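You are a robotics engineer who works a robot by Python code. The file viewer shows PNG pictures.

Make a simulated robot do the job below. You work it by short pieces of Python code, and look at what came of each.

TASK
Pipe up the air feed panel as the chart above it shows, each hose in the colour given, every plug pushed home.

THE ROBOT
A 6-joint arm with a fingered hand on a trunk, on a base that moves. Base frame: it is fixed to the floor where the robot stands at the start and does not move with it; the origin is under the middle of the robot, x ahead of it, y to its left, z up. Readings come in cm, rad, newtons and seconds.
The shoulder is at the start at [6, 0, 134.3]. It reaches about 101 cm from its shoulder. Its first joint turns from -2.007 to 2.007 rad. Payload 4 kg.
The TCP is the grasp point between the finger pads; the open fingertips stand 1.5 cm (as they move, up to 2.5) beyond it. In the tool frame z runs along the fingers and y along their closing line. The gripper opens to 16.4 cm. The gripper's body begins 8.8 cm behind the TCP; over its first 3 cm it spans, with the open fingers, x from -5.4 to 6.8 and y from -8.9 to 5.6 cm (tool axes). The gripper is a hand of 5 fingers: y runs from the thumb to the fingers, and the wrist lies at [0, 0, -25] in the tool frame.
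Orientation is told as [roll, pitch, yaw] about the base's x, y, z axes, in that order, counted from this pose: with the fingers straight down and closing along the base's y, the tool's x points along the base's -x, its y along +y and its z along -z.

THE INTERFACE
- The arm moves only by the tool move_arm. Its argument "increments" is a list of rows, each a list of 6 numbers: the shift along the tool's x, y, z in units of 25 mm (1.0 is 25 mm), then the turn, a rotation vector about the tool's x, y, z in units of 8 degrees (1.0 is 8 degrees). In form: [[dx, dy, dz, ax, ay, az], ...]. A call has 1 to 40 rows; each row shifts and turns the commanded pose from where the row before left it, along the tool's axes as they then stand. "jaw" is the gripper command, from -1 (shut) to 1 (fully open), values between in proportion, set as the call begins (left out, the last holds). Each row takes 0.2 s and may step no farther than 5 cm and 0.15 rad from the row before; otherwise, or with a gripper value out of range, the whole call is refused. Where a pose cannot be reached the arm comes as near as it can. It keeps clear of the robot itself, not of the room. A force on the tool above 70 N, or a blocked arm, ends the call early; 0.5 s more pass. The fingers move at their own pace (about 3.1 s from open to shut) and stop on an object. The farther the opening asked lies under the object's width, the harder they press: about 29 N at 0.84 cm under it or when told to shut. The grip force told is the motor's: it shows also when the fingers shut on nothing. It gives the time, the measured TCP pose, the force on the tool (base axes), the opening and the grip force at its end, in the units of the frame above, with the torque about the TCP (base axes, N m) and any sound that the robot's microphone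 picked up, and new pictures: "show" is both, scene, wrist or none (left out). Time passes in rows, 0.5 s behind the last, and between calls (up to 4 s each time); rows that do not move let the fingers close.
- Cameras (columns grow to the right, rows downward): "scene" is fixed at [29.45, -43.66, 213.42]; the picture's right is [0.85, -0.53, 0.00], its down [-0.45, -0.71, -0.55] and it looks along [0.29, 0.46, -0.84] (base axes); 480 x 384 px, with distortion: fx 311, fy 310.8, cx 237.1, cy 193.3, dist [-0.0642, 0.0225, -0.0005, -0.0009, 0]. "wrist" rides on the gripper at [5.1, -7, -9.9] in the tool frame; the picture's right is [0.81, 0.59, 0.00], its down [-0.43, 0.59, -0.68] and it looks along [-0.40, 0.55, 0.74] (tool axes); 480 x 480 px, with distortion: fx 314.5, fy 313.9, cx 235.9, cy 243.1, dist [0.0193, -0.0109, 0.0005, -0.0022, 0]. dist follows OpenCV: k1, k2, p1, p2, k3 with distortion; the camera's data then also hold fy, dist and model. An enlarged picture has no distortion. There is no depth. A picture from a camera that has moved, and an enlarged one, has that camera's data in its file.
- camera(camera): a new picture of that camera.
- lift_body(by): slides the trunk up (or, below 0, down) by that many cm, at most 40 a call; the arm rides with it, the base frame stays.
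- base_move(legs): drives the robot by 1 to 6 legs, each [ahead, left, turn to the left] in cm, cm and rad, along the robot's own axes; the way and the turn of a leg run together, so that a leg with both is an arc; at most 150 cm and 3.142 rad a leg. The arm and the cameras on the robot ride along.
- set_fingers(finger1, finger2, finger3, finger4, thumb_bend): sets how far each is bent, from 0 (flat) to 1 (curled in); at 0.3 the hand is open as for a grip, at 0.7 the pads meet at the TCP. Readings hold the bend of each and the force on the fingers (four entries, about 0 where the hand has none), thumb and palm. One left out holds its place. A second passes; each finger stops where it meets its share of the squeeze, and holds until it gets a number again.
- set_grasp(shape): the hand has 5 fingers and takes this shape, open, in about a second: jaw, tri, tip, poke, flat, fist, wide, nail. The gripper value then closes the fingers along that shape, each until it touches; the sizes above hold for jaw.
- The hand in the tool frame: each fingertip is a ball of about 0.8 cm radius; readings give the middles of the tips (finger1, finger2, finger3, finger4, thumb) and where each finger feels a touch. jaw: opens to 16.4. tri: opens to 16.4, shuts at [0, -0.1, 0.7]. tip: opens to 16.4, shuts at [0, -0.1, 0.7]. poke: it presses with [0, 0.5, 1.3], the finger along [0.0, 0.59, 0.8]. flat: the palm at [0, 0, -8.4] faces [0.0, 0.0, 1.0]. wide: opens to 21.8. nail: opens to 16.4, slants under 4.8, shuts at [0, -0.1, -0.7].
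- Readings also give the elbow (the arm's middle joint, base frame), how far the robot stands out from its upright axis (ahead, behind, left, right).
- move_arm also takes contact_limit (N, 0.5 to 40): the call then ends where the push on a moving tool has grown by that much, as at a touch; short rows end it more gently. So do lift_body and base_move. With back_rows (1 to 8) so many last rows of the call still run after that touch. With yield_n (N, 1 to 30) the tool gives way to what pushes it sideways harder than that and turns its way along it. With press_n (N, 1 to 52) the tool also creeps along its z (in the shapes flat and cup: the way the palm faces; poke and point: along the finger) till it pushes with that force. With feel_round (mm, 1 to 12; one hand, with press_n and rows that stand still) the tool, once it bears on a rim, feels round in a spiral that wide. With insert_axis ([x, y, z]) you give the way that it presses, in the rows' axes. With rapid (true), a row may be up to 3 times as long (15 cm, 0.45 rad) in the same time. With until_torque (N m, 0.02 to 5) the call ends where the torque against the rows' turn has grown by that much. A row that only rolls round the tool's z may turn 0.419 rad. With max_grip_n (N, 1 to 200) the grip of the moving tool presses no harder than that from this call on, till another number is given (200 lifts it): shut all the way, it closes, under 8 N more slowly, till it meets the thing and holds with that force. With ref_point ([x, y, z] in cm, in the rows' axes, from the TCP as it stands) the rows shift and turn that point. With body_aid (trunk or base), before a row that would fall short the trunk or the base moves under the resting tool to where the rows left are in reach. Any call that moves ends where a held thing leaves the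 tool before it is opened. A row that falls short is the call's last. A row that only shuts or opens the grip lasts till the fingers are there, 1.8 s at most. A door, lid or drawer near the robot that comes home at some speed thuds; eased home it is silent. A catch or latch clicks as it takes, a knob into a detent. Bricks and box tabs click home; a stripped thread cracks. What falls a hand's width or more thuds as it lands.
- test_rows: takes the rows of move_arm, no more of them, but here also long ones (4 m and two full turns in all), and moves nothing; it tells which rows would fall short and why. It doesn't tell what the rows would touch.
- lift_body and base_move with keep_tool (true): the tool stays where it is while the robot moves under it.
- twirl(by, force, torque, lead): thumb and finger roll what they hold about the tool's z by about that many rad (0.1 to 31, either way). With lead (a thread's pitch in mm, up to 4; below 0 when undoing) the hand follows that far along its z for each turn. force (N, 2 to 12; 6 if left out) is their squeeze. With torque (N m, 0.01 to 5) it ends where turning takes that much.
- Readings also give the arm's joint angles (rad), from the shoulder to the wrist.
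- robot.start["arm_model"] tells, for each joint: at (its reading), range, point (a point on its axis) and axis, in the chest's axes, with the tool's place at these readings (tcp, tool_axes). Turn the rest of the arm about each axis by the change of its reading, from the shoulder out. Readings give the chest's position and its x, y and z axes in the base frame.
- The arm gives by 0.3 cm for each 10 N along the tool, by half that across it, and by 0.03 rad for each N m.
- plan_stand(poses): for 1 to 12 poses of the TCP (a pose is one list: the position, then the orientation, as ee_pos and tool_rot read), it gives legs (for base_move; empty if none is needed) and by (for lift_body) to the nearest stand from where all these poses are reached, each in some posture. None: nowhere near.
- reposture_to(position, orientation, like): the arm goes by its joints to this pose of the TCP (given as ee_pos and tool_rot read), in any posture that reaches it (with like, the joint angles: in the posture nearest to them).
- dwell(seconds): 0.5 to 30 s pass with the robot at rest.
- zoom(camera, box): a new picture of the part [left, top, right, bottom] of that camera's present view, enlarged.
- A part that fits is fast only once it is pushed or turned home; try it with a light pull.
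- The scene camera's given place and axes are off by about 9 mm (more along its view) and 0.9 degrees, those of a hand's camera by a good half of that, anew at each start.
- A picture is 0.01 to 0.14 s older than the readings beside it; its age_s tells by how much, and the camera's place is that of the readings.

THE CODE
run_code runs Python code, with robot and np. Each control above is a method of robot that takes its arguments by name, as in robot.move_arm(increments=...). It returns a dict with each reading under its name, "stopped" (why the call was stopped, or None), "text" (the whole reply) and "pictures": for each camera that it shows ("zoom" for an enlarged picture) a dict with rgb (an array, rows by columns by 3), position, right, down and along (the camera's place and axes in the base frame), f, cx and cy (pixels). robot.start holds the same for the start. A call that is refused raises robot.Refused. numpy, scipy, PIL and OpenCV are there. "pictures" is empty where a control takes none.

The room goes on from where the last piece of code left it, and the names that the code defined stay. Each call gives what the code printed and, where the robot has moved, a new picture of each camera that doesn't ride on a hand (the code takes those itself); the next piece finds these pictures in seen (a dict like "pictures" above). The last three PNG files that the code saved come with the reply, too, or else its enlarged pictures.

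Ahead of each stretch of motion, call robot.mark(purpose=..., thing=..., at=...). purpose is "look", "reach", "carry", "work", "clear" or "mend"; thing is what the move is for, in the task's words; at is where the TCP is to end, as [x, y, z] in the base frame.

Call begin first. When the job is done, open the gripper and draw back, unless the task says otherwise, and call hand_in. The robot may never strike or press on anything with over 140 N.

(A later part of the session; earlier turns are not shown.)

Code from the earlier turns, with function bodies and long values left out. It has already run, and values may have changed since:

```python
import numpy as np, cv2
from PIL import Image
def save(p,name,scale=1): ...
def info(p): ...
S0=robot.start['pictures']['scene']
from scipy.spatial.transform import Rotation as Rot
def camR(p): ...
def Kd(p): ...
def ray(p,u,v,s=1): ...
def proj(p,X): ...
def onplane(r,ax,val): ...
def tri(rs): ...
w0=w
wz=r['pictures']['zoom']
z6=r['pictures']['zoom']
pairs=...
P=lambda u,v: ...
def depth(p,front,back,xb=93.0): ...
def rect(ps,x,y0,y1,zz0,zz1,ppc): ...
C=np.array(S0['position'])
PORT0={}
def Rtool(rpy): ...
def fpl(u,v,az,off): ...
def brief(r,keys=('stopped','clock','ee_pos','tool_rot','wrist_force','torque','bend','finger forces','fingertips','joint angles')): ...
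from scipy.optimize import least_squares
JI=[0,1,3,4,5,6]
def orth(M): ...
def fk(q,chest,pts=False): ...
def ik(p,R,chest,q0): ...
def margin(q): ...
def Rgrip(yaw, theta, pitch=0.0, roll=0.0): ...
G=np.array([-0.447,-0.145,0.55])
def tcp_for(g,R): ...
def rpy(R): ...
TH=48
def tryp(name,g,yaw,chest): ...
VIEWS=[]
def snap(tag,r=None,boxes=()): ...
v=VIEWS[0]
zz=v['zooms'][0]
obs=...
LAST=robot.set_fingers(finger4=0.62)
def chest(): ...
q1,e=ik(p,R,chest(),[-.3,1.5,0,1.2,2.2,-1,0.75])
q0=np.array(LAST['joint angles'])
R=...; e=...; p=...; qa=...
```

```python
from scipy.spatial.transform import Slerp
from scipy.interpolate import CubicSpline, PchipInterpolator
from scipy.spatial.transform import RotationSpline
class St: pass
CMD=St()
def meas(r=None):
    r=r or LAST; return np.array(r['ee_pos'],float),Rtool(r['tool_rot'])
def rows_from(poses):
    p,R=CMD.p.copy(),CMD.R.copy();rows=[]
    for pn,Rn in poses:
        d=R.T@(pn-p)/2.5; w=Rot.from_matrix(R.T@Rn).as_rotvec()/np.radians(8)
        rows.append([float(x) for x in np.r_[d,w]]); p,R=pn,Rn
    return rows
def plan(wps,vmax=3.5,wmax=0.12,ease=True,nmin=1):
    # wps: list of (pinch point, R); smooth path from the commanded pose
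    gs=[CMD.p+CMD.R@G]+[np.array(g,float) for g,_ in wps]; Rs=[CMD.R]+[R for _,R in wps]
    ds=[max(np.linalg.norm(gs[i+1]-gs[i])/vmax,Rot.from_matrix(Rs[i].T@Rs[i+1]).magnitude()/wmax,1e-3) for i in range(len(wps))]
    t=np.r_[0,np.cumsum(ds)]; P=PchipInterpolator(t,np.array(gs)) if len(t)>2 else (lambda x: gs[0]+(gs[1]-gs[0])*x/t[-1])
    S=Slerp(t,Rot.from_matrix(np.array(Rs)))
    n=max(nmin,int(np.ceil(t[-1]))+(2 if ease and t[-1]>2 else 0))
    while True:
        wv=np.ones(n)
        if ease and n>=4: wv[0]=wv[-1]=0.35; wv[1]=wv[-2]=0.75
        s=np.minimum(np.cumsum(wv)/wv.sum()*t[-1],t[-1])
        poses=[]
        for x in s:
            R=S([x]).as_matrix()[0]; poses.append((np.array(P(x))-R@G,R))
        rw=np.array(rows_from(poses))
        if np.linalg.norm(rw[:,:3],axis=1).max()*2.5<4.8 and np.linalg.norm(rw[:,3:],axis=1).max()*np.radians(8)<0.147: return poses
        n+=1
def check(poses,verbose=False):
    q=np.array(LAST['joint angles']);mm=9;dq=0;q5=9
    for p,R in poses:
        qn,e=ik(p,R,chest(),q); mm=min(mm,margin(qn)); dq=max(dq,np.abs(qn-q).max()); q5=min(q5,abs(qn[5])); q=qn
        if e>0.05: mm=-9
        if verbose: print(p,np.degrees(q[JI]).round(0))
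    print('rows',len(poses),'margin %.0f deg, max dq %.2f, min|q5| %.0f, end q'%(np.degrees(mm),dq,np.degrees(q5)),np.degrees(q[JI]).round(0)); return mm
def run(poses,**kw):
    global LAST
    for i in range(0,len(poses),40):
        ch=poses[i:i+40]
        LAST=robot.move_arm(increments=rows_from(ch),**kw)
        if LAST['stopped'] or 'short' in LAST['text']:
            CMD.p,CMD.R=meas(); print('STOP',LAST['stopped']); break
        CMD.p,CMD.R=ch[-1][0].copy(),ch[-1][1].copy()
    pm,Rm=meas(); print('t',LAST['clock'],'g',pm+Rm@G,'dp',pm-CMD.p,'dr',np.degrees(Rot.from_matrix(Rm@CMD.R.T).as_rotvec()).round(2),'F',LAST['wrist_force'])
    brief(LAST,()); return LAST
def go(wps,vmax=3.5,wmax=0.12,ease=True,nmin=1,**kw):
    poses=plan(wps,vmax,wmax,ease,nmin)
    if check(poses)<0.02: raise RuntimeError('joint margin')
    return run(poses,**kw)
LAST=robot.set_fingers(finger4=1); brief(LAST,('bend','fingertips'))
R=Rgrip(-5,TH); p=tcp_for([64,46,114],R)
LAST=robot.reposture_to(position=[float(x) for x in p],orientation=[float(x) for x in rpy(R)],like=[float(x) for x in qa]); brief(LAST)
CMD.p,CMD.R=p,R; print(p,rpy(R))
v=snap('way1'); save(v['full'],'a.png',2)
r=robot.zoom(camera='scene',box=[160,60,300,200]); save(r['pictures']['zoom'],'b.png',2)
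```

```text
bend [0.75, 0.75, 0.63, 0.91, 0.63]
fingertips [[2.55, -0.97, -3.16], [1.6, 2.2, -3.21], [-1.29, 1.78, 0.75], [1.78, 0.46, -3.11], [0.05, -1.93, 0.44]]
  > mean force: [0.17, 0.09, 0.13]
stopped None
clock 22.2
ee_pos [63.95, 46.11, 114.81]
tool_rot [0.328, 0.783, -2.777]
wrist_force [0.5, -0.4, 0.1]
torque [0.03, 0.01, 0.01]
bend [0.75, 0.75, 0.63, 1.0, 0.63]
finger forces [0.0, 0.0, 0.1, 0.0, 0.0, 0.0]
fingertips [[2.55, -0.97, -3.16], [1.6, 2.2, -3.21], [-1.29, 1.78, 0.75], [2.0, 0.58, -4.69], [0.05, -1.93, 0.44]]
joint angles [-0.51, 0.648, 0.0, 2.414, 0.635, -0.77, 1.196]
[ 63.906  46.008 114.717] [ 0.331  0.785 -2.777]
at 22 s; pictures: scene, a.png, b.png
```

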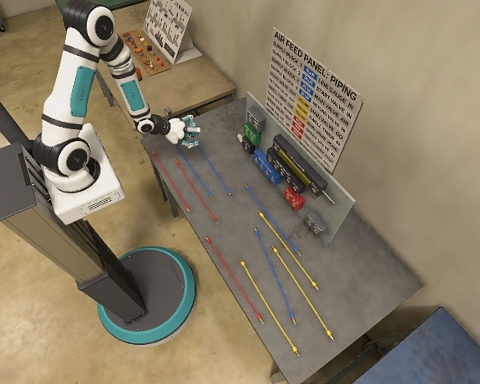

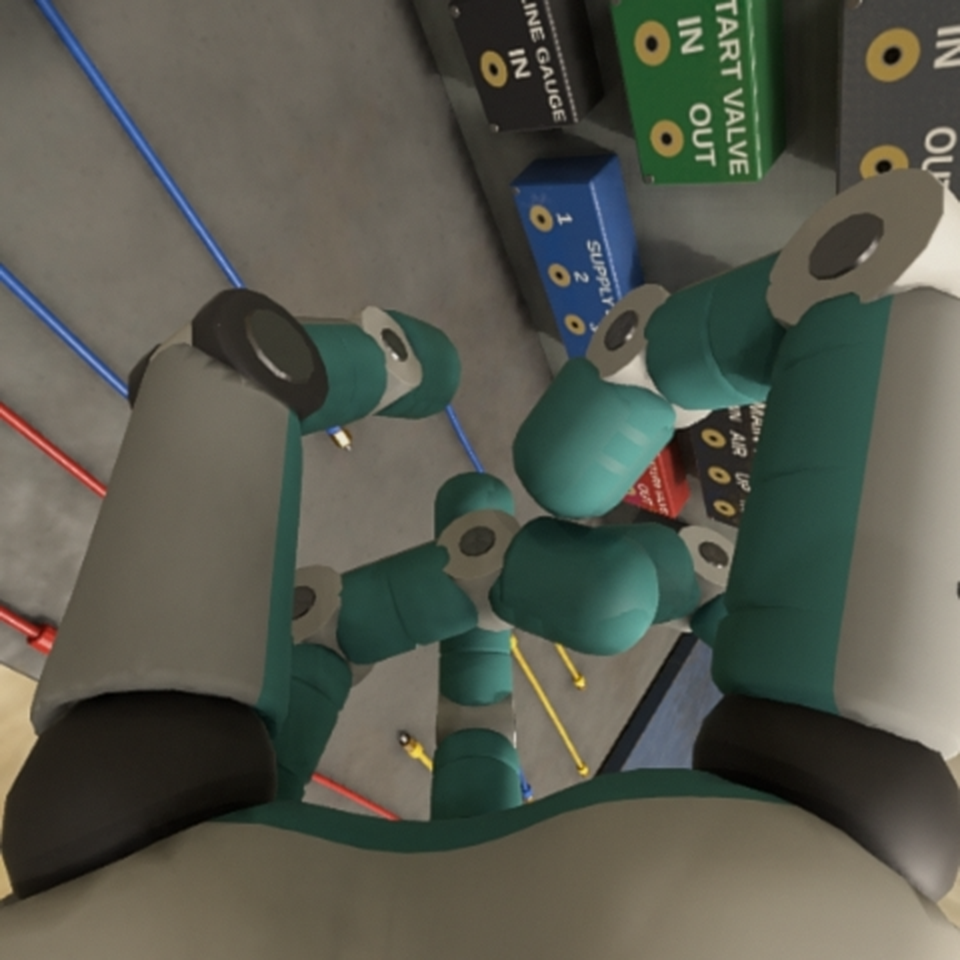

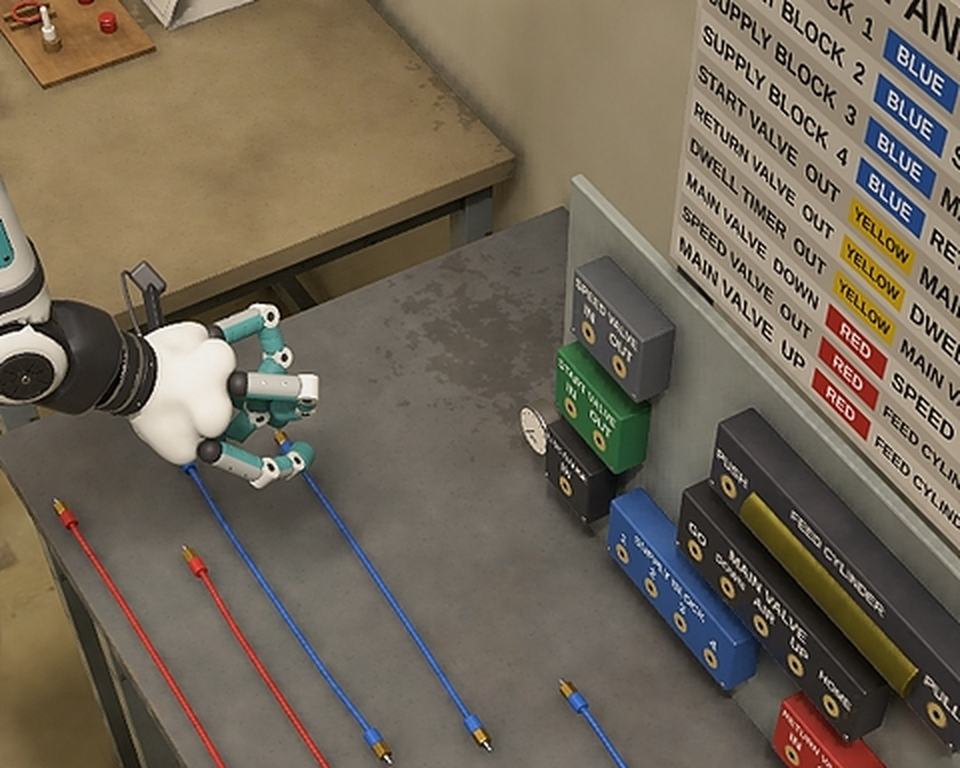

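```python
v=snap('way1z',boxes=[(220,0,340,120),(360,0,480,120),(230,80,330,180),(320,190,400,270),(130,180,210,260)])
from scipy import ndimage as ndi
def find_port(p,uv,rad):
    # centre of the dark hole inside a brass ring near uv
    im=p['rgb'].astype(float);h,w_=im.shape[:2];x0,y0=int(max(0,uv[0]-rad)),int(max(0,uv[1]-rad));x1,y1=int(min(w_,uv[0]+rad)),int(min(h,uv[1]+rad))
    if x1-x0<5 or y1-y0<5: return None
    s=cv2.GaussianBlur(im[y0:y1,x0:x1],(0,0),0.7);Rr,Gg,Bb=s[...,0],s[...,1],s[...,2]
    m=(Rr>Gg*1.04)&(Rr<Gg*1.5)&(Gg>Bb*1.35)&(Rr>70)
    lab,n=ndi.label(m);best=None
    for i in range(1,n+1):
        c=lab==i
        if c.sum()<25: continue
        f=ndi.binary_fill_holes(c);hole=f&~c
        if hole.sum()<3: continue
        hl,hn=ndi.label(hole);k=1+np.argmax([(hl==j).sum() for j in range(1,hn+1)]);hole=hl==k
        if not 0.04<hole.sum()/f.sum()<0.4: continue
        cy,cx=ndi.center_of_mass(hole);oy,ox=ndi.center_of_mass(f)
        d=np.hypot(cx+x0-uv[0],cy+y0-uv[1]); whole=not(f[0].any() or f[-1].any() or f[:,0].any() or f[:,-1].any()) and np.hypot(cx-ox,cy-oy)<0.06*np.sqrt(f.sum())
        if best is None or d<best[0]: best=(d,np.array([cx+x0,cy+y0]),np.array([ox+x0,oy+y0]),whole,f.sum())
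    return best
def montage(ps,name,cols=3,size=480):
    ims=[cv2.resize(p['rgb'] if isinstance(p,dict) else p,None,fx=size/480,fy=size/480,interpolation=cv2.INTER_CUBIC) for p in ps]
    rows=(len(ims)+cols-1)//cols;out=np.zeros((rows*size,cols*size,3),np.uint8)
    for i,im in enumerate(ims): out[i//cols*size:i//cols*size+im.shape[0],i%cols*size:i%cols*size+im.shape[1]]=im
    Image.fromarray(out).save(name)
OBS=[]  # (view index or 'scene', port, normalized camera coords)
def ncoord(p,uv):
    K,d=Kd(p); return cv2.undistortPoints(np.array([[uv]],float),K,d)[0,0]
def collect(vi,ports,P,show=None,rcm=2.2):
    v=VIEWS[vi];out=[];ims=[]
    for z in v['zooms']:
        im=z['rgb'].copy()
        for k in ports:
            uv=proj(z,P[k])[0];dist=(P[k]-z['position'])@z['along']
            if dist<3 or not(0<uv[0]<480 and 0<uv[1]<480): continue
            b=find_port(z,uv,rcm*z['f']/dist)
            cv2.drawMarker(im,tuple(int(x) for x in uv),(255,0,255),cv2.MARKER_TILTED_CROSS,8)
            if b is None: continue
            c=b[1]; out.append((vi,k,ncoord(z,c))); cv2.drawMarker(im,tuple(int(round(x)) for x in c),(0,255,0),cv2.MARKER_CROSS,10)
            print(k,c.round(1),(b[2]-b[1]).round(2),b[3])
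        ims.append(im)
    if show: montage(ims,show)
    return out
o=collect(len(VIEWS)-1,PORT0,PORT0,'a.png',2.6)
```

```text
START_IN [422.2  87.6] [ 1.26 -1.17] True
START_OUT [451.8 276.5] [ 0.02 -1.18] False
GAUGE [106.7 139.1] [ 0.86 -1.22] True
S1 [201.5 435.7] [ 0.57 -1.18] True
SPEED_IN [342.  112.3] [ 1.82 -1.76] True
S1 [193.9 140.4] [ 0.71 -1.31] True
S2 [237.1 275.6] [ 0.84 -0.48] True
S3 [274.9 394.1] [ 0.82 -0.76] True
DOWN [219.1 174.7] [ 0.74 -1.44] False
AIR [219.1 174.7] [ 1.03 -0.93] True
UP [236.5 285.2] [ 0.89 -0.68] True
HOME [251.8 383.9] [ 1.23 -0.76] True
at 22 s; pictures: a.png
```

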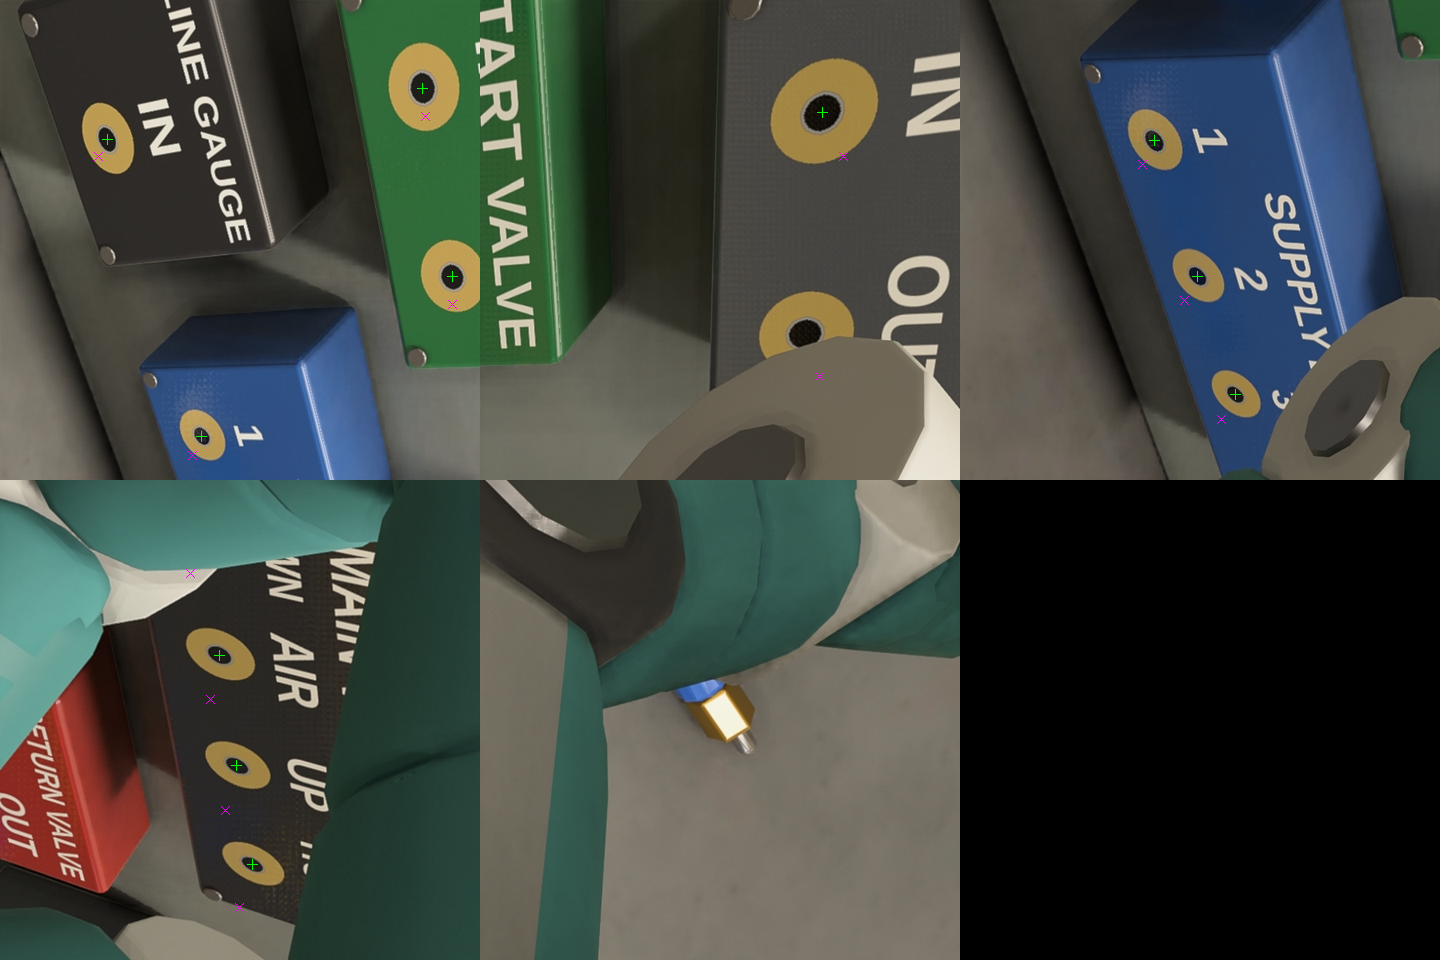

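```python
OBS=[x for x in o if x[1]!='DOWN']
OBS+=collect(0,['S1','S2','S3','GAUGE','START_IN','START_OUT','SPEED_IN','SPEED_OUT'],PORT0,None,2.3)
SOBS=[]
for box in ([230,100,294,164],[240,140,304,204],[265,165,329,229],[285,190,349,254]):
    z=robot.zoom(camera='scene',box=box)['pictures']['zoom']
    for k in PORT0:
        uv=proj(z,PORT0[k])[0]
        if not(12<uv[0]<468 and 12<uv[1]<372): continue
        b=find_port(z,uv,20)
        if b is not None and b[3]: SOBS.append((k,ncoord(z,(b[1]+b[2])/2)))
print(len(SOBS),sorted(set(k for k,_ in SOBS)))
ROW={k:(0 if v[2]<98 else 1 if v[2]<108 else 2) for k,v in PORT0.items()}; PN=list(PORT0)
# nominal mount from readings taken in the same rest
def mount(v): return v['R'].T@(np.array(v['full']['position'])-v['pos']), v['R'].T@orth(camR(v['full']))
for v in VIEWS: print(v['tag'],*mount(v))
```

```text
S1 [149.1 145.2] [-0.18  0.24] True
S2 [ 94.4 107.9] [-0.04  0.44] True
S3 [36.5 68.3] [-0.55  0.13] True
GAUGE [251.8 215.2] [-0.3   0.17] True
START_IN [203.  305.6] [-0.31  0.25] True
START_OUT [148.6 272.9] [-0.33  0.34] True
SPEED_IN [118.5 405. ] [-0.44  0.46] False
SPEED_OUT [ 52.9 371.9] [-0.6   0.19] False
30 ['AIR', 'DOWN', 'DW_IN', 'DW_OUT', 'GAUGE', 'GO', 'HOME', 'PULL', 'PUSH', 'RET_IN', 'RET_OUT', 'S1', 'S3', 'S4', 'SPEED_IN', 'SPEED_OUT', 'START_IN', 'START_OUT', 'UP']
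start [ 5.111 -6.871 -9.823] [[ 0.809 -0.43  -0.4  ]
 [ 0.588  0.596  0.547]
 [ 0.003 -0.678  0.735]]
stand [ 4.997 -6.97  -9.849] [[ 0.809 -0.432 -0.399]
 [ 0.588  0.595  0.548]
 [ 0.001 -0.678  0.735]]
way1 [ 5.038 -6.774 -9.81 ] [[ 0.809 -0.431 -0.399]
 [ 0.587  0.596  0.547]
 [ 0.002 -0.677  0.736]]
way1z [ 5.038 -6.774 -9.81 ] [[ 0.809 -0.431 -0.399]
 [ 0.587  0.596  0.547]
 [ 0.002 -0.677  0.736]]
at 22 s; pictures: 057_zoom.png, 058_zoom.png, 059_zoom.png
```

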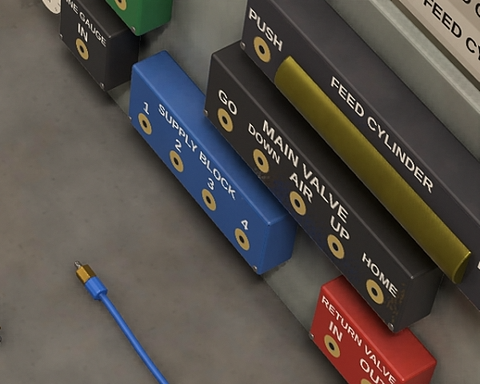

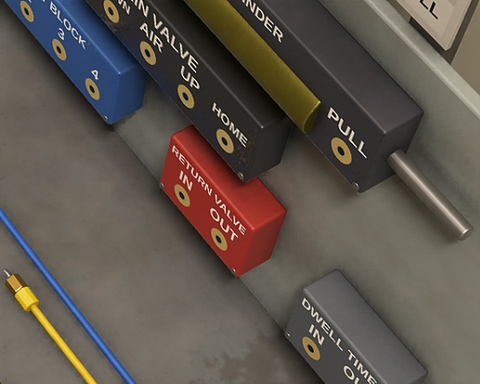

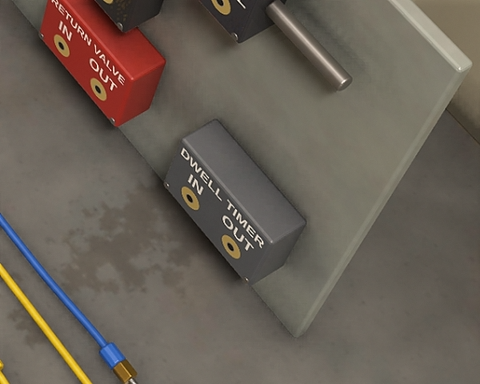

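```python
print(w0['position'],VIEWS[0]['full']['position'],VIEWS[0]['pos'],robot.start['ee_pos'])
np.set_printoptions(precision=4)
print(camR(w0),camR(VIEWS[0]['full']))
print(VIEWS[2]['full']['position'],VIEWS[3]['full']['position'],[z['position'] for z in VIEWS[3]['zooms']])
print(CMD.R.T@(VIEWS[3]['full']['position']-CMD.p), CMD.R.T@camR(VIEWS[3]['full']))
np.set_printoptions(precision=3)
def BA(verbose=True):
    vis=sorted(set(v for v,_,_ in OBS))
    def unpack(x):
        d={'x0':x[0],'yaw':x[1],'z':x[2:5],'y':x[5:25],'sc':x[25:31],'wc':x[31:37],'v':x[37:].reshape(-1,6)};return d
    def ports(d): return {k:np.array([d['x0']-np.sin(d['yaw'])*(d['y'][i]-20),d['y'][i],d['z'][ROW[k]]]) for i,k in enumerate(PN)}
    def f(x):
        d=unpack(x);P=ports(d);res=[]
        Rs=orth(camR(S0))@Rot.from_rotvec(d['sc'][3:]).as_matrix();Cs=C+d['sc'][:3]
        for k,n in SOBS:
            X=Rs.T@(P[k]-Cs);res+=list((X[:2]/X[2]-n)/0.0004)
        cams={}
        for j,vi in enumerate(vis):
            p=VIEWS[vi]['full'];Rc=orth(camR(p))
            cams[vi]=(p['position']+Rc@d['wc'][:3]+d['v'][j,:3],Rot.from_rotvec(d['v'][j,3:]).as_matrix()@Rc@Rot.from_rotvec(d['wc'][3:]).as_matrix())
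        for vi,k,n in OBS:
            Cc,Rc=cams[vi];X=Rc.T@(P[k]-Cc);res+=list((X[:2]/X[2]-n)/(0.0005+0.01/X[2]))
        res+=list(d['sc'][:3]/0.8)+list(d['sc'][3:]/0.012)+list(d['wc'][:3]/0.35)+list(d['wc'][3:]/0.007)
        res+=list((d['v'][:,:3]/SIGV).ravel())+list((d['v'][:,3:]/0.0015).ravel())
        y=dict(zip(PN,d['y']));sp=[y[a]-y[b] for a,b in [('S1','S2'),('S2','S3'),('S3','S4'),('GO','DOWN'),('DOWN','AIR'),('AIR','UP'),('UP','HOME'),('START_IN','START_OUT'),('SPEED_IN','SPEED_OUT'),('RET_IN','RET_OUT'),('DW_IN','DW_OUT')]]
        res+=list((np.array(sp)-np.mean(sp))/0.005)+[(d['z'][2]-2*d['z'][1]+d['z'][0])/0.05]
        return np.array(res)
    x0=np.r_[90,0,92.7,103.4,114.2,[PORT0[k][1] for k in PN],np.zeros(12+6*len(vis))]
    s=least_squares(f,x0,loss='soft_l1',f_scale=2);d=unpack(s.x);cov=np.linalg.pinv(s.jac.T@s.jac);sd=unpack(np.sqrt(np.diag(cov)))
    if verbose:
        print('cost',s.cost,len(s.fun),'x0',d['x0'],sd['x0'],'yaw',np.degrees(d['yaw']),'z',d['z'],sd['z']);print('y',dict(zip(PN,d['y'].round(2).tolist())));print('sc',d['sc'],'wc',d['wc'],sd['wc']);print(d['v'][:,:3].round(2).tolist())
    global PORT,SC,WCe,PYAW
    PORT=ports(d);SC=d['sc'];WCe=d['wc'];PYAW=np.degrees(d['yaw'])
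    return s
SIGV=0.08
s=BA()
```

```text
[ 26.63  23.31 152.19] [ 26.58  23.36 152.2 ] [ 31.72  30.27 142.42] [31.65, 30.55, 142.34]
[[-0.809   0.4308  0.3998]
 [ 0.5878  0.5929  0.5505]
 [ 0.0002  0.6804 -0.7328]] [[-0.8092  0.4283  0.4023]
 [ 0.5876  0.5935  0.55  ]
 [-0.0032  0.6814 -0.7318]]
[ 59.19  54.54 123.4 ] [ 59.19  54.54 123.4 ] [array([ 59.19,  54.54, 123.4 ]), array([ 59.19,  54.54, 123.4 ]), array([ 59.19,  54.54, 123.4 ]), array([ 59.19,  54.54, 123.4 ]), array([ 59.19,  54.54, 123.4 ])]
[ 5.1731 -6.8235 -9.8539] [[ 0.8096 -0.4297 -0.4   ]
 [ 0.587   0.5979  0.5458]
 [ 0.0046 -0.6767  0.7364]]
cost 6.925589633673004 134 x0 90.6793452088779 0.27495553747945195 yaw 0.5671702992638784 z [ 93.07  103.568 114.069] [0.423 0.403 0.388]
y {'SPEED_IN': 42.65, 'SPEED_OUT': 38.05, 'PUSH': 22.86, 'PULL': -2.17, 'START_IN': 44.65, 'START_OUT': 40.04, 'GO': 25.55, 'DOWN': 20.94, 'AIR': 16.34, 'UP': 11.74, 'HOME': 7.14, 'GAUGE': 44.84, 'S1': 35.24, 'S2': 30.64, 'S3': 26.04, 'S4': 21.44, 'RET_IN': 9.61, 'RET_OUT': 5.01, 'DW_IN': -5.91, 'DW_OUT': -10.51}
sc [ 0.624  0.706 -1.208  0.004  0.003 -0.018] wc [-0.256 -0.081 -0.53  -0.005  0.003  0.004] [0.218 0.251 0.328 0.003 0.002 0.004]
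[[-0.01, -0.01, 0.03], [0.01, 0.01, -0.02]]
at 22 s; pictures: none, as the robot has not moved
```

```python
def setR(p,R,pos):
    q=dict(p);q['position']=pos;q['right'],q['down'],q['along']=R[:,0],R[:,1],R[:,2];return q
def cw(p):
    Rc=orth(camR(p));return setR(p,Rc@Rot.from_rotvec(WCe[3:]).as_matrix(),np.array(p['position'])+Rc@WCe[:3])
def cs(p): return setR(p,orth(camR(S0))@Rot.from_rotvec(SC[3:]).as_matrix(),C+SC[:3])
for k,(a,b) in pairs.items(): print(k,tri([ray(cw(wz),*a,2),ray(cs(z6),*b,2)]))
def szoom(X,half=32):
    uv=proj(cs(S0),X)[0]; b=[int(uv[0]-half*1.25),int(uv[1]-half),int(uv[0]+half*1.25),int(uv[1]+half)]
    return cs(robot.zoom(camera='scene',box=b)['pictures']['zoom'])
def topview(p,cen,z,half=5,ppc=48,name=None):
    # picture re-drawn on the plane z: up = +x, left = +y
    n=int(2*half*ppc);a=half-(np.arange(n)+.5)/ppc;Y,X=np.meshgrid(cen[1]+a,cen[0]+a)
    uv=proj(p,np.stack([X.ravel(),Y.ravel(),np.full(X.size,z)],1)).reshape(n,n,2).astype(np.float32)
    im=cv2.remap(p['rgb'],uv[...,0],uv[...,1],cv2.INTER_CUBIC)
    raw=im.copy()
    for x in range(int(np.ceil(cen[0]-half)),int(cen[0]+half)+1):
        r_=int((cen[0]+half-x)*ppc);cv2.line(im,(0,r_),(12,r_),(255,255,255),1);cv2.putText(im,str(x),(14,r_+4),0,0.4,(255,255,255),1)
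    for y in range(int(np.ceil(cen[1]-half)),int(cen[1]+half)+1):
        c_=int((cen[1]+half-y)*ppc);cv2.line(im,(c_,0),(c_,12),(255,255,255),1);cv2.putText(im,str(y),(c_-8,24),0,0.4,(255,255,255),1)
    if name: Image.fromarray(im).save(name)
    return im
z=szoom([71.3,29,86.3]); topview(z,[71.3,29],86.3,6,60,'a.png');
```

```text
r1n (array([50.142, 32.465, 85.746]), [0.13, 0.13])
r1f (array([49.962, 72.717, 85.35 ]), [0.19, 0.19])
r2n (array([58.657, 20.761, 85.231]), [0.15, 0.15])
r2f (array([58.42 , 61.181, 84.751]), [0.13, 0.13])
b1n (array([63.262, 33.1  , 85.293]), [0.16, 0.16])
b1f (array([63.132, 73.627, 84.925]), [0.15, 0.15])
b2f (array([72.956, 70.223, 84.967]), [0.15, 0.15])
at 22 s; pictures: a.png
```

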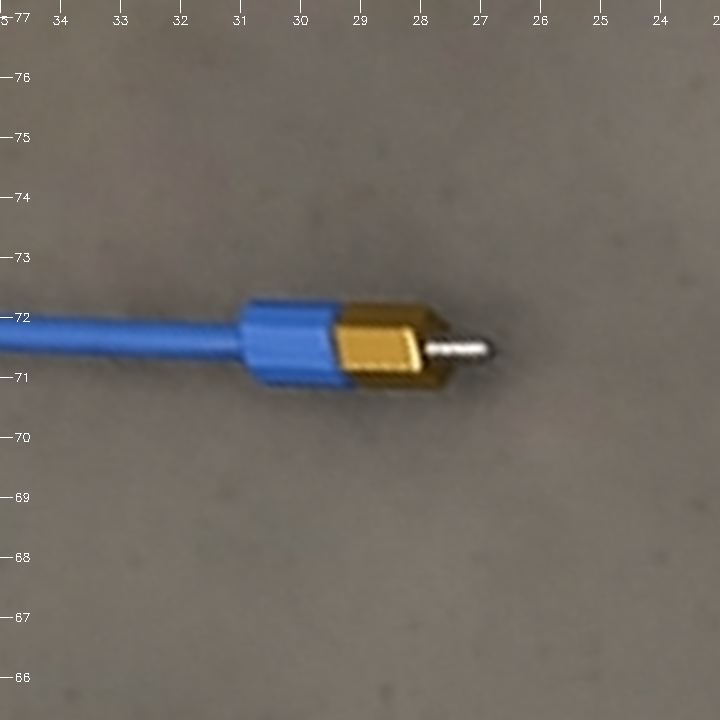

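```python
R=Rgrip(-92,TH); g=np.array([71.85,30.5,85.7])-7*R[:,2]
go([([68,41,103],Rgrip(-50,TH)),(g,R)])
def wzoom(X,half=40):
    p=robot.camera(camera='wrist')['pictures']['wrist']; uv=proj(cw(p),X)[0]; uv=np.clip(uv,half,480-half)
    b=[int(uv[0]-half),int(uv[1]-half),int(uv[0]-half)+2*half,int(uv[1]-half)+2*half]
    return p,robot.zoom(camera='wrist',box=b)['pictures']['zoom']
p,z=wzoom([71.85,29.5,85.6],60); save(p,'a.png',2); save(z,'b.png',2); zplug=z
topview(cw(z),[71.85,29.5],85.6,4,90,'c.png');
```

```text
rows 15 margin 10 deg, max dq 0.16, min|q5| 45, end q [-22.  92.  58. 131. -65.  41.]
t 25.7 g [71.887 35.506 90.333] dp [-0.145 -0.193 -0.051] dr [ 0.06 -0.    0.2 ] F [0.0, 0.2, -0.2]
  > joints allow a turn about the tool's z of: [2.269, -3.665]
at 26 s; pictures: scene, a.png, b.png, c.png
```

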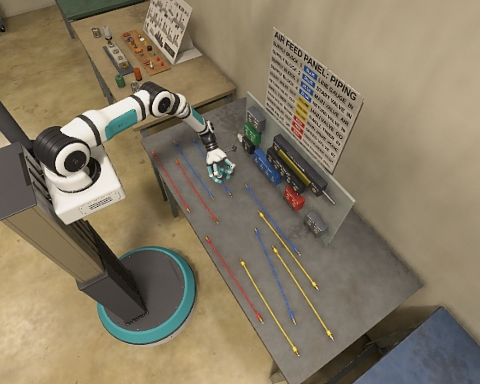

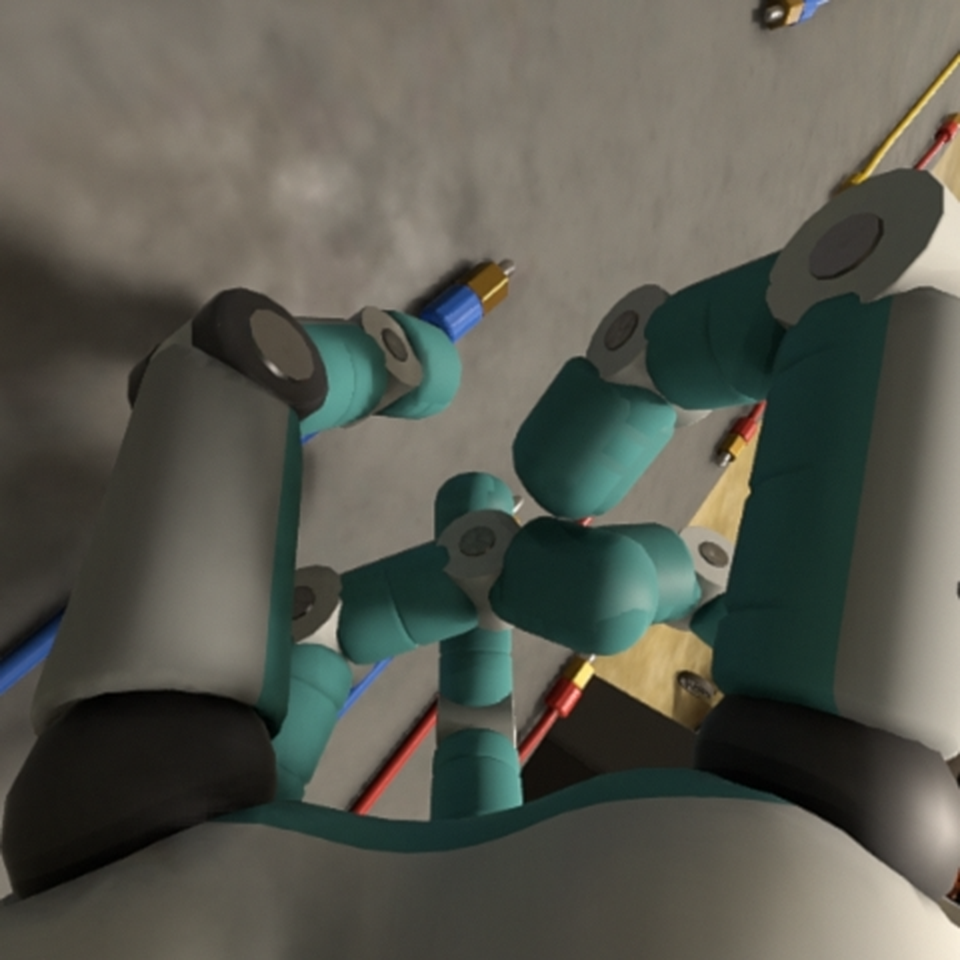

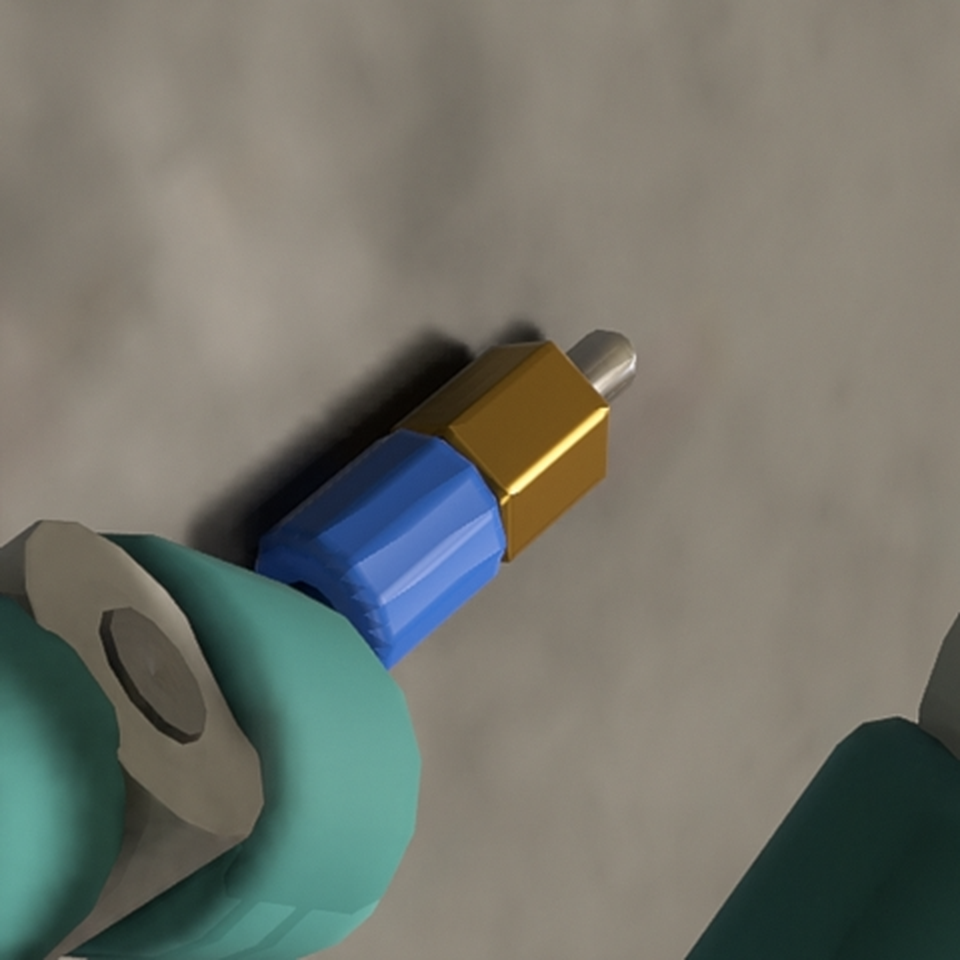

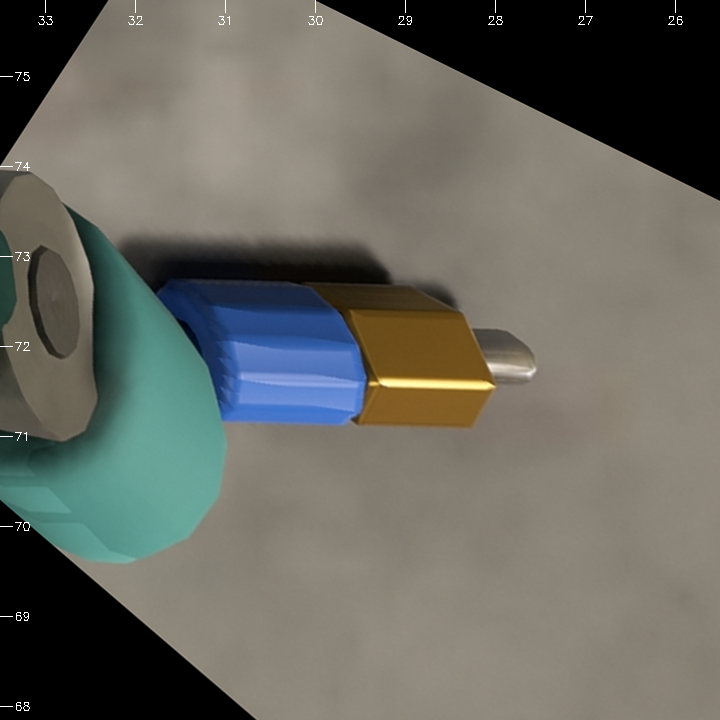

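```python
import time
R=Rgrip(-91.5,TH)
go([([71.97,30.95,87.3],R)])
go([([71.97,30.85,84.9],R)],vmax=0.3,ease=False,contact_limit=3)
brief(LAST,('finger forces','fingertips'))
p,z=wzoom([71.85,29.5,85.6],60); save(z,'a.png',1.5); zplug2=z
topview(cw(z),[71.85,29.5],85.6,4,90,'b.png');
```

```text
rows 2 margin 18 deg, max dq 0.04, min|q5| 62, end q [-18.  95.  57. 127. -62.  42.]
t 26.6 g [71.956 30.616 87.173] dp [-0.013 -0.334 -0.127] dr [ 0.04  0.04 -0.23] F [-0.4, 0.6, -0.3]
  > joints allow a turn about the tool's z of: [2.269, -3.665]
rows 9 margin 19 deg, max dq 0.02, min|q5| 62, end q [-18. 100.  51. 127. -62.  41.]
STOP stopped in row 7: the force on the tool changed by as much as was asked; the commanded pose now lies on the row's line, as far along as the tool got
t 28.5 g [71.966 30.886 86.133] dp [0. 0. 0.] dr [0. 0. 0.] F [0.9, 0.1, 3.8]
  > touch: [-, -, [-1.61, 1.32, 1.45], -, -]
  > joints allow a turn about the tool's z of: [2.269, -3.665]
  > stopped in row 7: the force on the tool changed by as much as was asked; the commanded pose now lies on the row's line, as far along as the tool got
finger forces [0.0, 0.1, 4.3, 0.0, 0.0, 0.0]
fingertips [[2.55, -0.97, -3.16], [1.6, 2.2, -3.21], [-1.39, 1.69, 0.56], [2.0, 0.58, -4.69], [-0.02, -1.92, 0.38]]
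  > touch: [-, -, [-1.61, 1.32, 1.45], -, -]
  > joints allow a turn about the tool's z of: [2.269, -3.665]
  > stopped in row 7: the force on the tool changed by as much as was asked; the commanded pose now lies on the row's line, as far along as the tool got
at 28 s; pictures: scene, a.png, b.png
```

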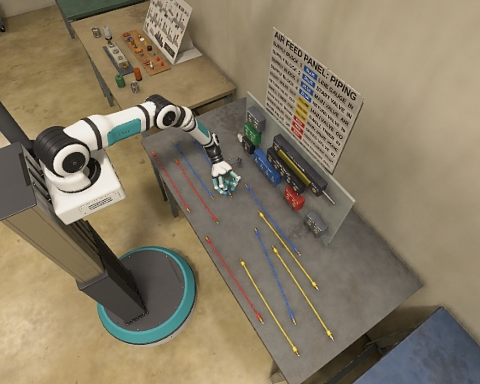

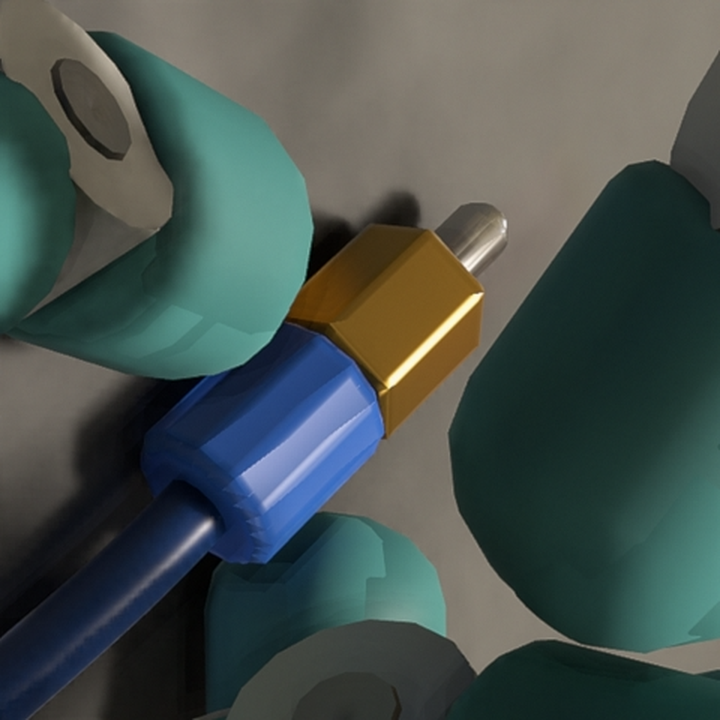

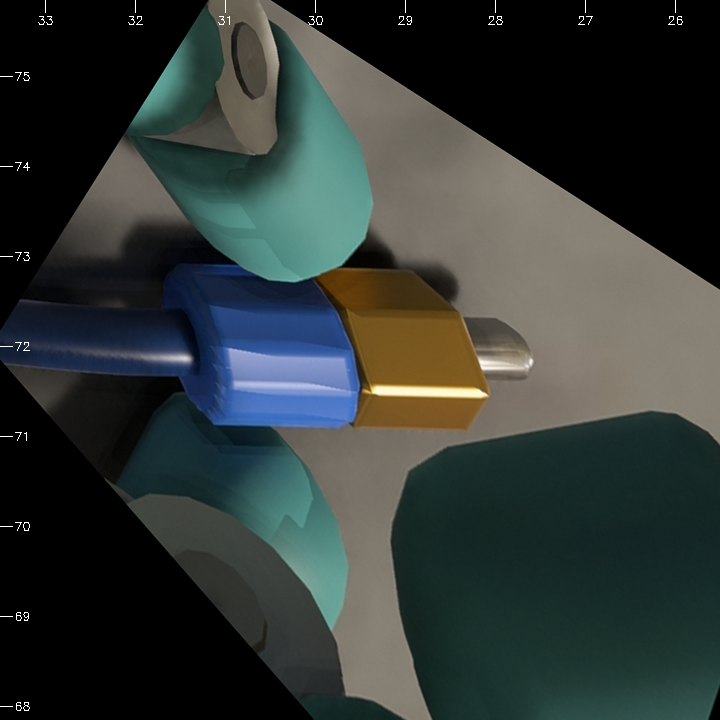

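```python
LAST=robot.set_fingers(finger3=0.70,thumb_bend=0.70); brief(LAST,('bend','finger forces','fingertips','gripper_force','wrist_force'))
p,z=wzoom([71.85,29.5,85.6],60); save(z,'a.png',1.5)
```

```text
bend [0.75, 0.75, 0.64, 1.0, 0.7]
finger forces [0.1, 0.0, 9.6, 0.0, 5.1, 0.0]
fingertips [[2.55, -0.97, -3.16], [1.6, 2.2, -3.21], [-0.77, 1.51, 1.14], [2.0, 0.58, -4.69], [-0.05, -0.5, 0.33]]
gripper_force 7.9
wrist_force [-0.7, 1.3, 5.7]
  > mean force: [0.03, 0.74, 4.09]
  > touch: [-, -, [-0.86, 1.03, 1.45], -, [-0.51, -0.36, 1.14]]
at 30 s; pictures: scene, a.png
```

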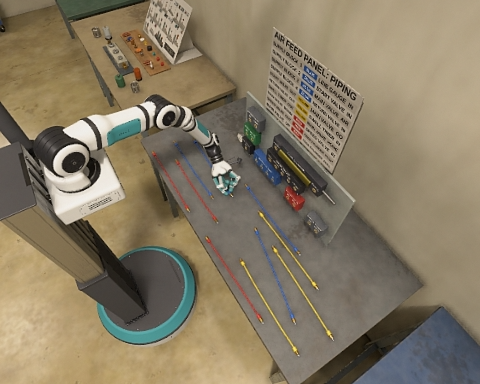

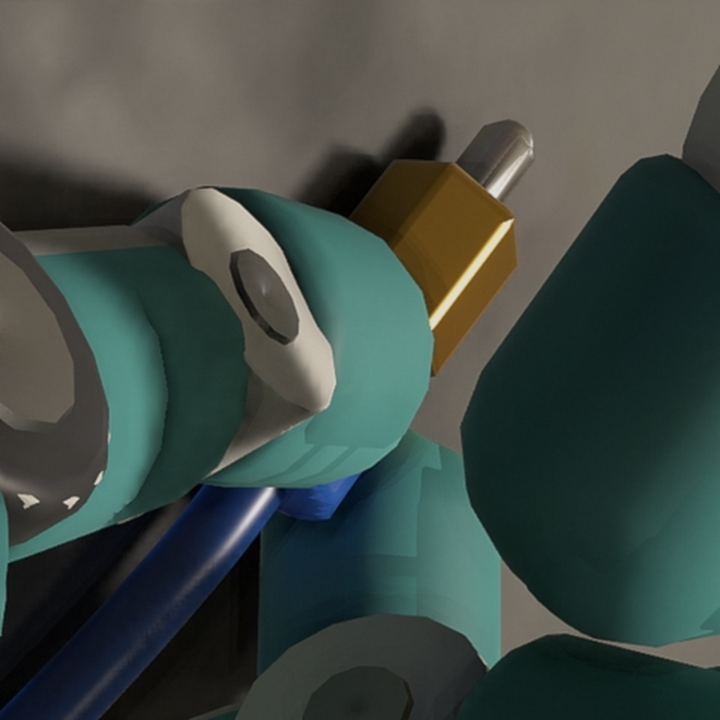

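```python
zplug3=z
def hexpts(x,Rh,Lh):
    # x: centre of hex front face (3), yaw,pitch,roll
    Rm=Rot.from_euler('xyz',[x[5],-x[4],x[3]]).as_matrix()
    ang=np.radians([0,60,120,180])  # from left side over the top
    F=np.stack([np.zeros(4),Rh*np.cos(ang),Rh*np.sin(ang)],1);B=F-[Lh,0,0]
    return x[:3]+F@Rm.T,x[:3]+B@Rm.T,Rm
D=[(cw(zplug),2,[(493,348),(551,340),(610,407),(606,476)],[None,(449,432),(510,495),(509,562)],(622,345)),
   (cw(zplug2),1.5,[(372,224),(431,230),(484,291),(480,341)],[None,(331,328),(386,388),(388,438)],(497,212))]
def kres(x,Rh,Lh,Lp,d):
    p,s,F,B,T=d;f_,b_,Rm=hexpts(x,Rh,Lh);res=[]
    for pts,obs_ in ((f_,F),(b_,B),([x[:3]+Rm[:,0]*Lp],[T])):
        for X,o in zip(pts,obs_):
            if o is not None: res+=list(proj(p,X)[0]-((np.array(o)+.5)/s-.5))
    return np.array(res)
best=None
for r0 in (-1,-.5,0,.5):
    s=least_squares(lambda x:np.r_[kres(x[:6],*x[6:9],D[0]),kres(np.r_[x[:3]+x[9:12],x[3:6]],*x[6:9],D[1]),x[9:12]/0.08,(x[2]-85.7)/0.05],[72,28.5,85.7,-1.6,0,r0,.72,1.4,1.1,0,0,0])
    if best is None or s.cost<best.cost: best=s
print(best.cost,best.x,np.degrees(best.x[3:6])); Rh,Lh,Lp=best.x[6:9]
d3=(cw(zplug3),1.5,[(395,160),(452,160),(516,213),(517,264)],[None,None,(432,330),(436,375)],(518,130))
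s=least_squares(lambda x:kres(x,Rh,Lh,Lp,d3),best.x[:6]);print(s.cost,s.x,np.degrees(s.x[3:6]))
s2=least_squares(lambda x:kres(x,Rh,Lh,Lp,D[1]),best.x[:6]);print(s2.cost,s2.x,np.degrees(s2.x[3:6]))
pm,Rm=meas()
for t in LAST['fingertips']: print(pm+Rm@t)
print(pm+Rm@[-0.86,1.03,1.45],pm+Rm@[-0.51,-0.36,1.14],pm+Rm@[-1.61,1.32,1.45])
```

```text
7.456160223837831 [71.956 28.675 85.686 -1.589 -0.008 -0.652  0.647  1.237  0.967  0.049 -0.052 -0.065] [-91.048  -0.464 -37.343]
0.8216112782448127 [72.382 28.159 85.746 -1.457 -0.051 -0.68 ] [-83.462  -2.931 -38.947]
2.767245881830511 [71.944 28.566 85.555 -1.583  0.    -0.653] [-90.683   0.001 -37.407]
[73.719 31.853 90.547]
[70.411 31.921 90.651]
[70.276 30.342 85.907]
[72.108 33.06  91.545]
[72.426 30.849 86.487]
[70.701 30.258 85.524] [72.139 30.518 85.653] [70.202 30.688 85.062]
at 30 s; pictures: none, as the robot has not moved
```

```python
def overlay(z,tips,pts=(),s=1.5,rad=0.8):
    z=cw(z);im=cv2.resize(z['rgb'],None,fx=s,fy=s,interpolation=cv2.INTER_CUBIC)
    for X in tips:
        uv=(proj(z,X)[0]+.5)*s;d=(X-z['position'])@z['along'];cv2.circle(im,tuple(int(a) for a in uv),int(rad*z['f']/d*s),(255,0,255),1);cv2.drawMarker(im,tuple(int(a) for a in uv),(255,0,255),0,8)
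    for X in pts:
        uv=(proj(z,X)[0]+.5)*s;cv2.drawMarker(im,tuple(int(a) for a in uv),(255,255,0),1,10,2)
    return im
a=overlay(zplug3,[pm+Rm@t for t in LAST['fingertips']],[pm+Rm@[-0.86,1.03,1.45],pm+Rm@[-0.51,-0.36,1.14]])
b=overlay(zplug2,[pm+Rm@t for t in [[2.55,-0.97,-3.16],[-1.39,1.69,0.56],[-0.02,-1.92,0.38]]],[pm+Rm@[-1.61,1.32,1.45]])
Image.fromarray(np.hstack([a,b])).save('a.png')
z=szoom([71.5,31,87],20); save(z,'b.png',2)
```

```text
at 30 s; pictures: a.png, b.png
```

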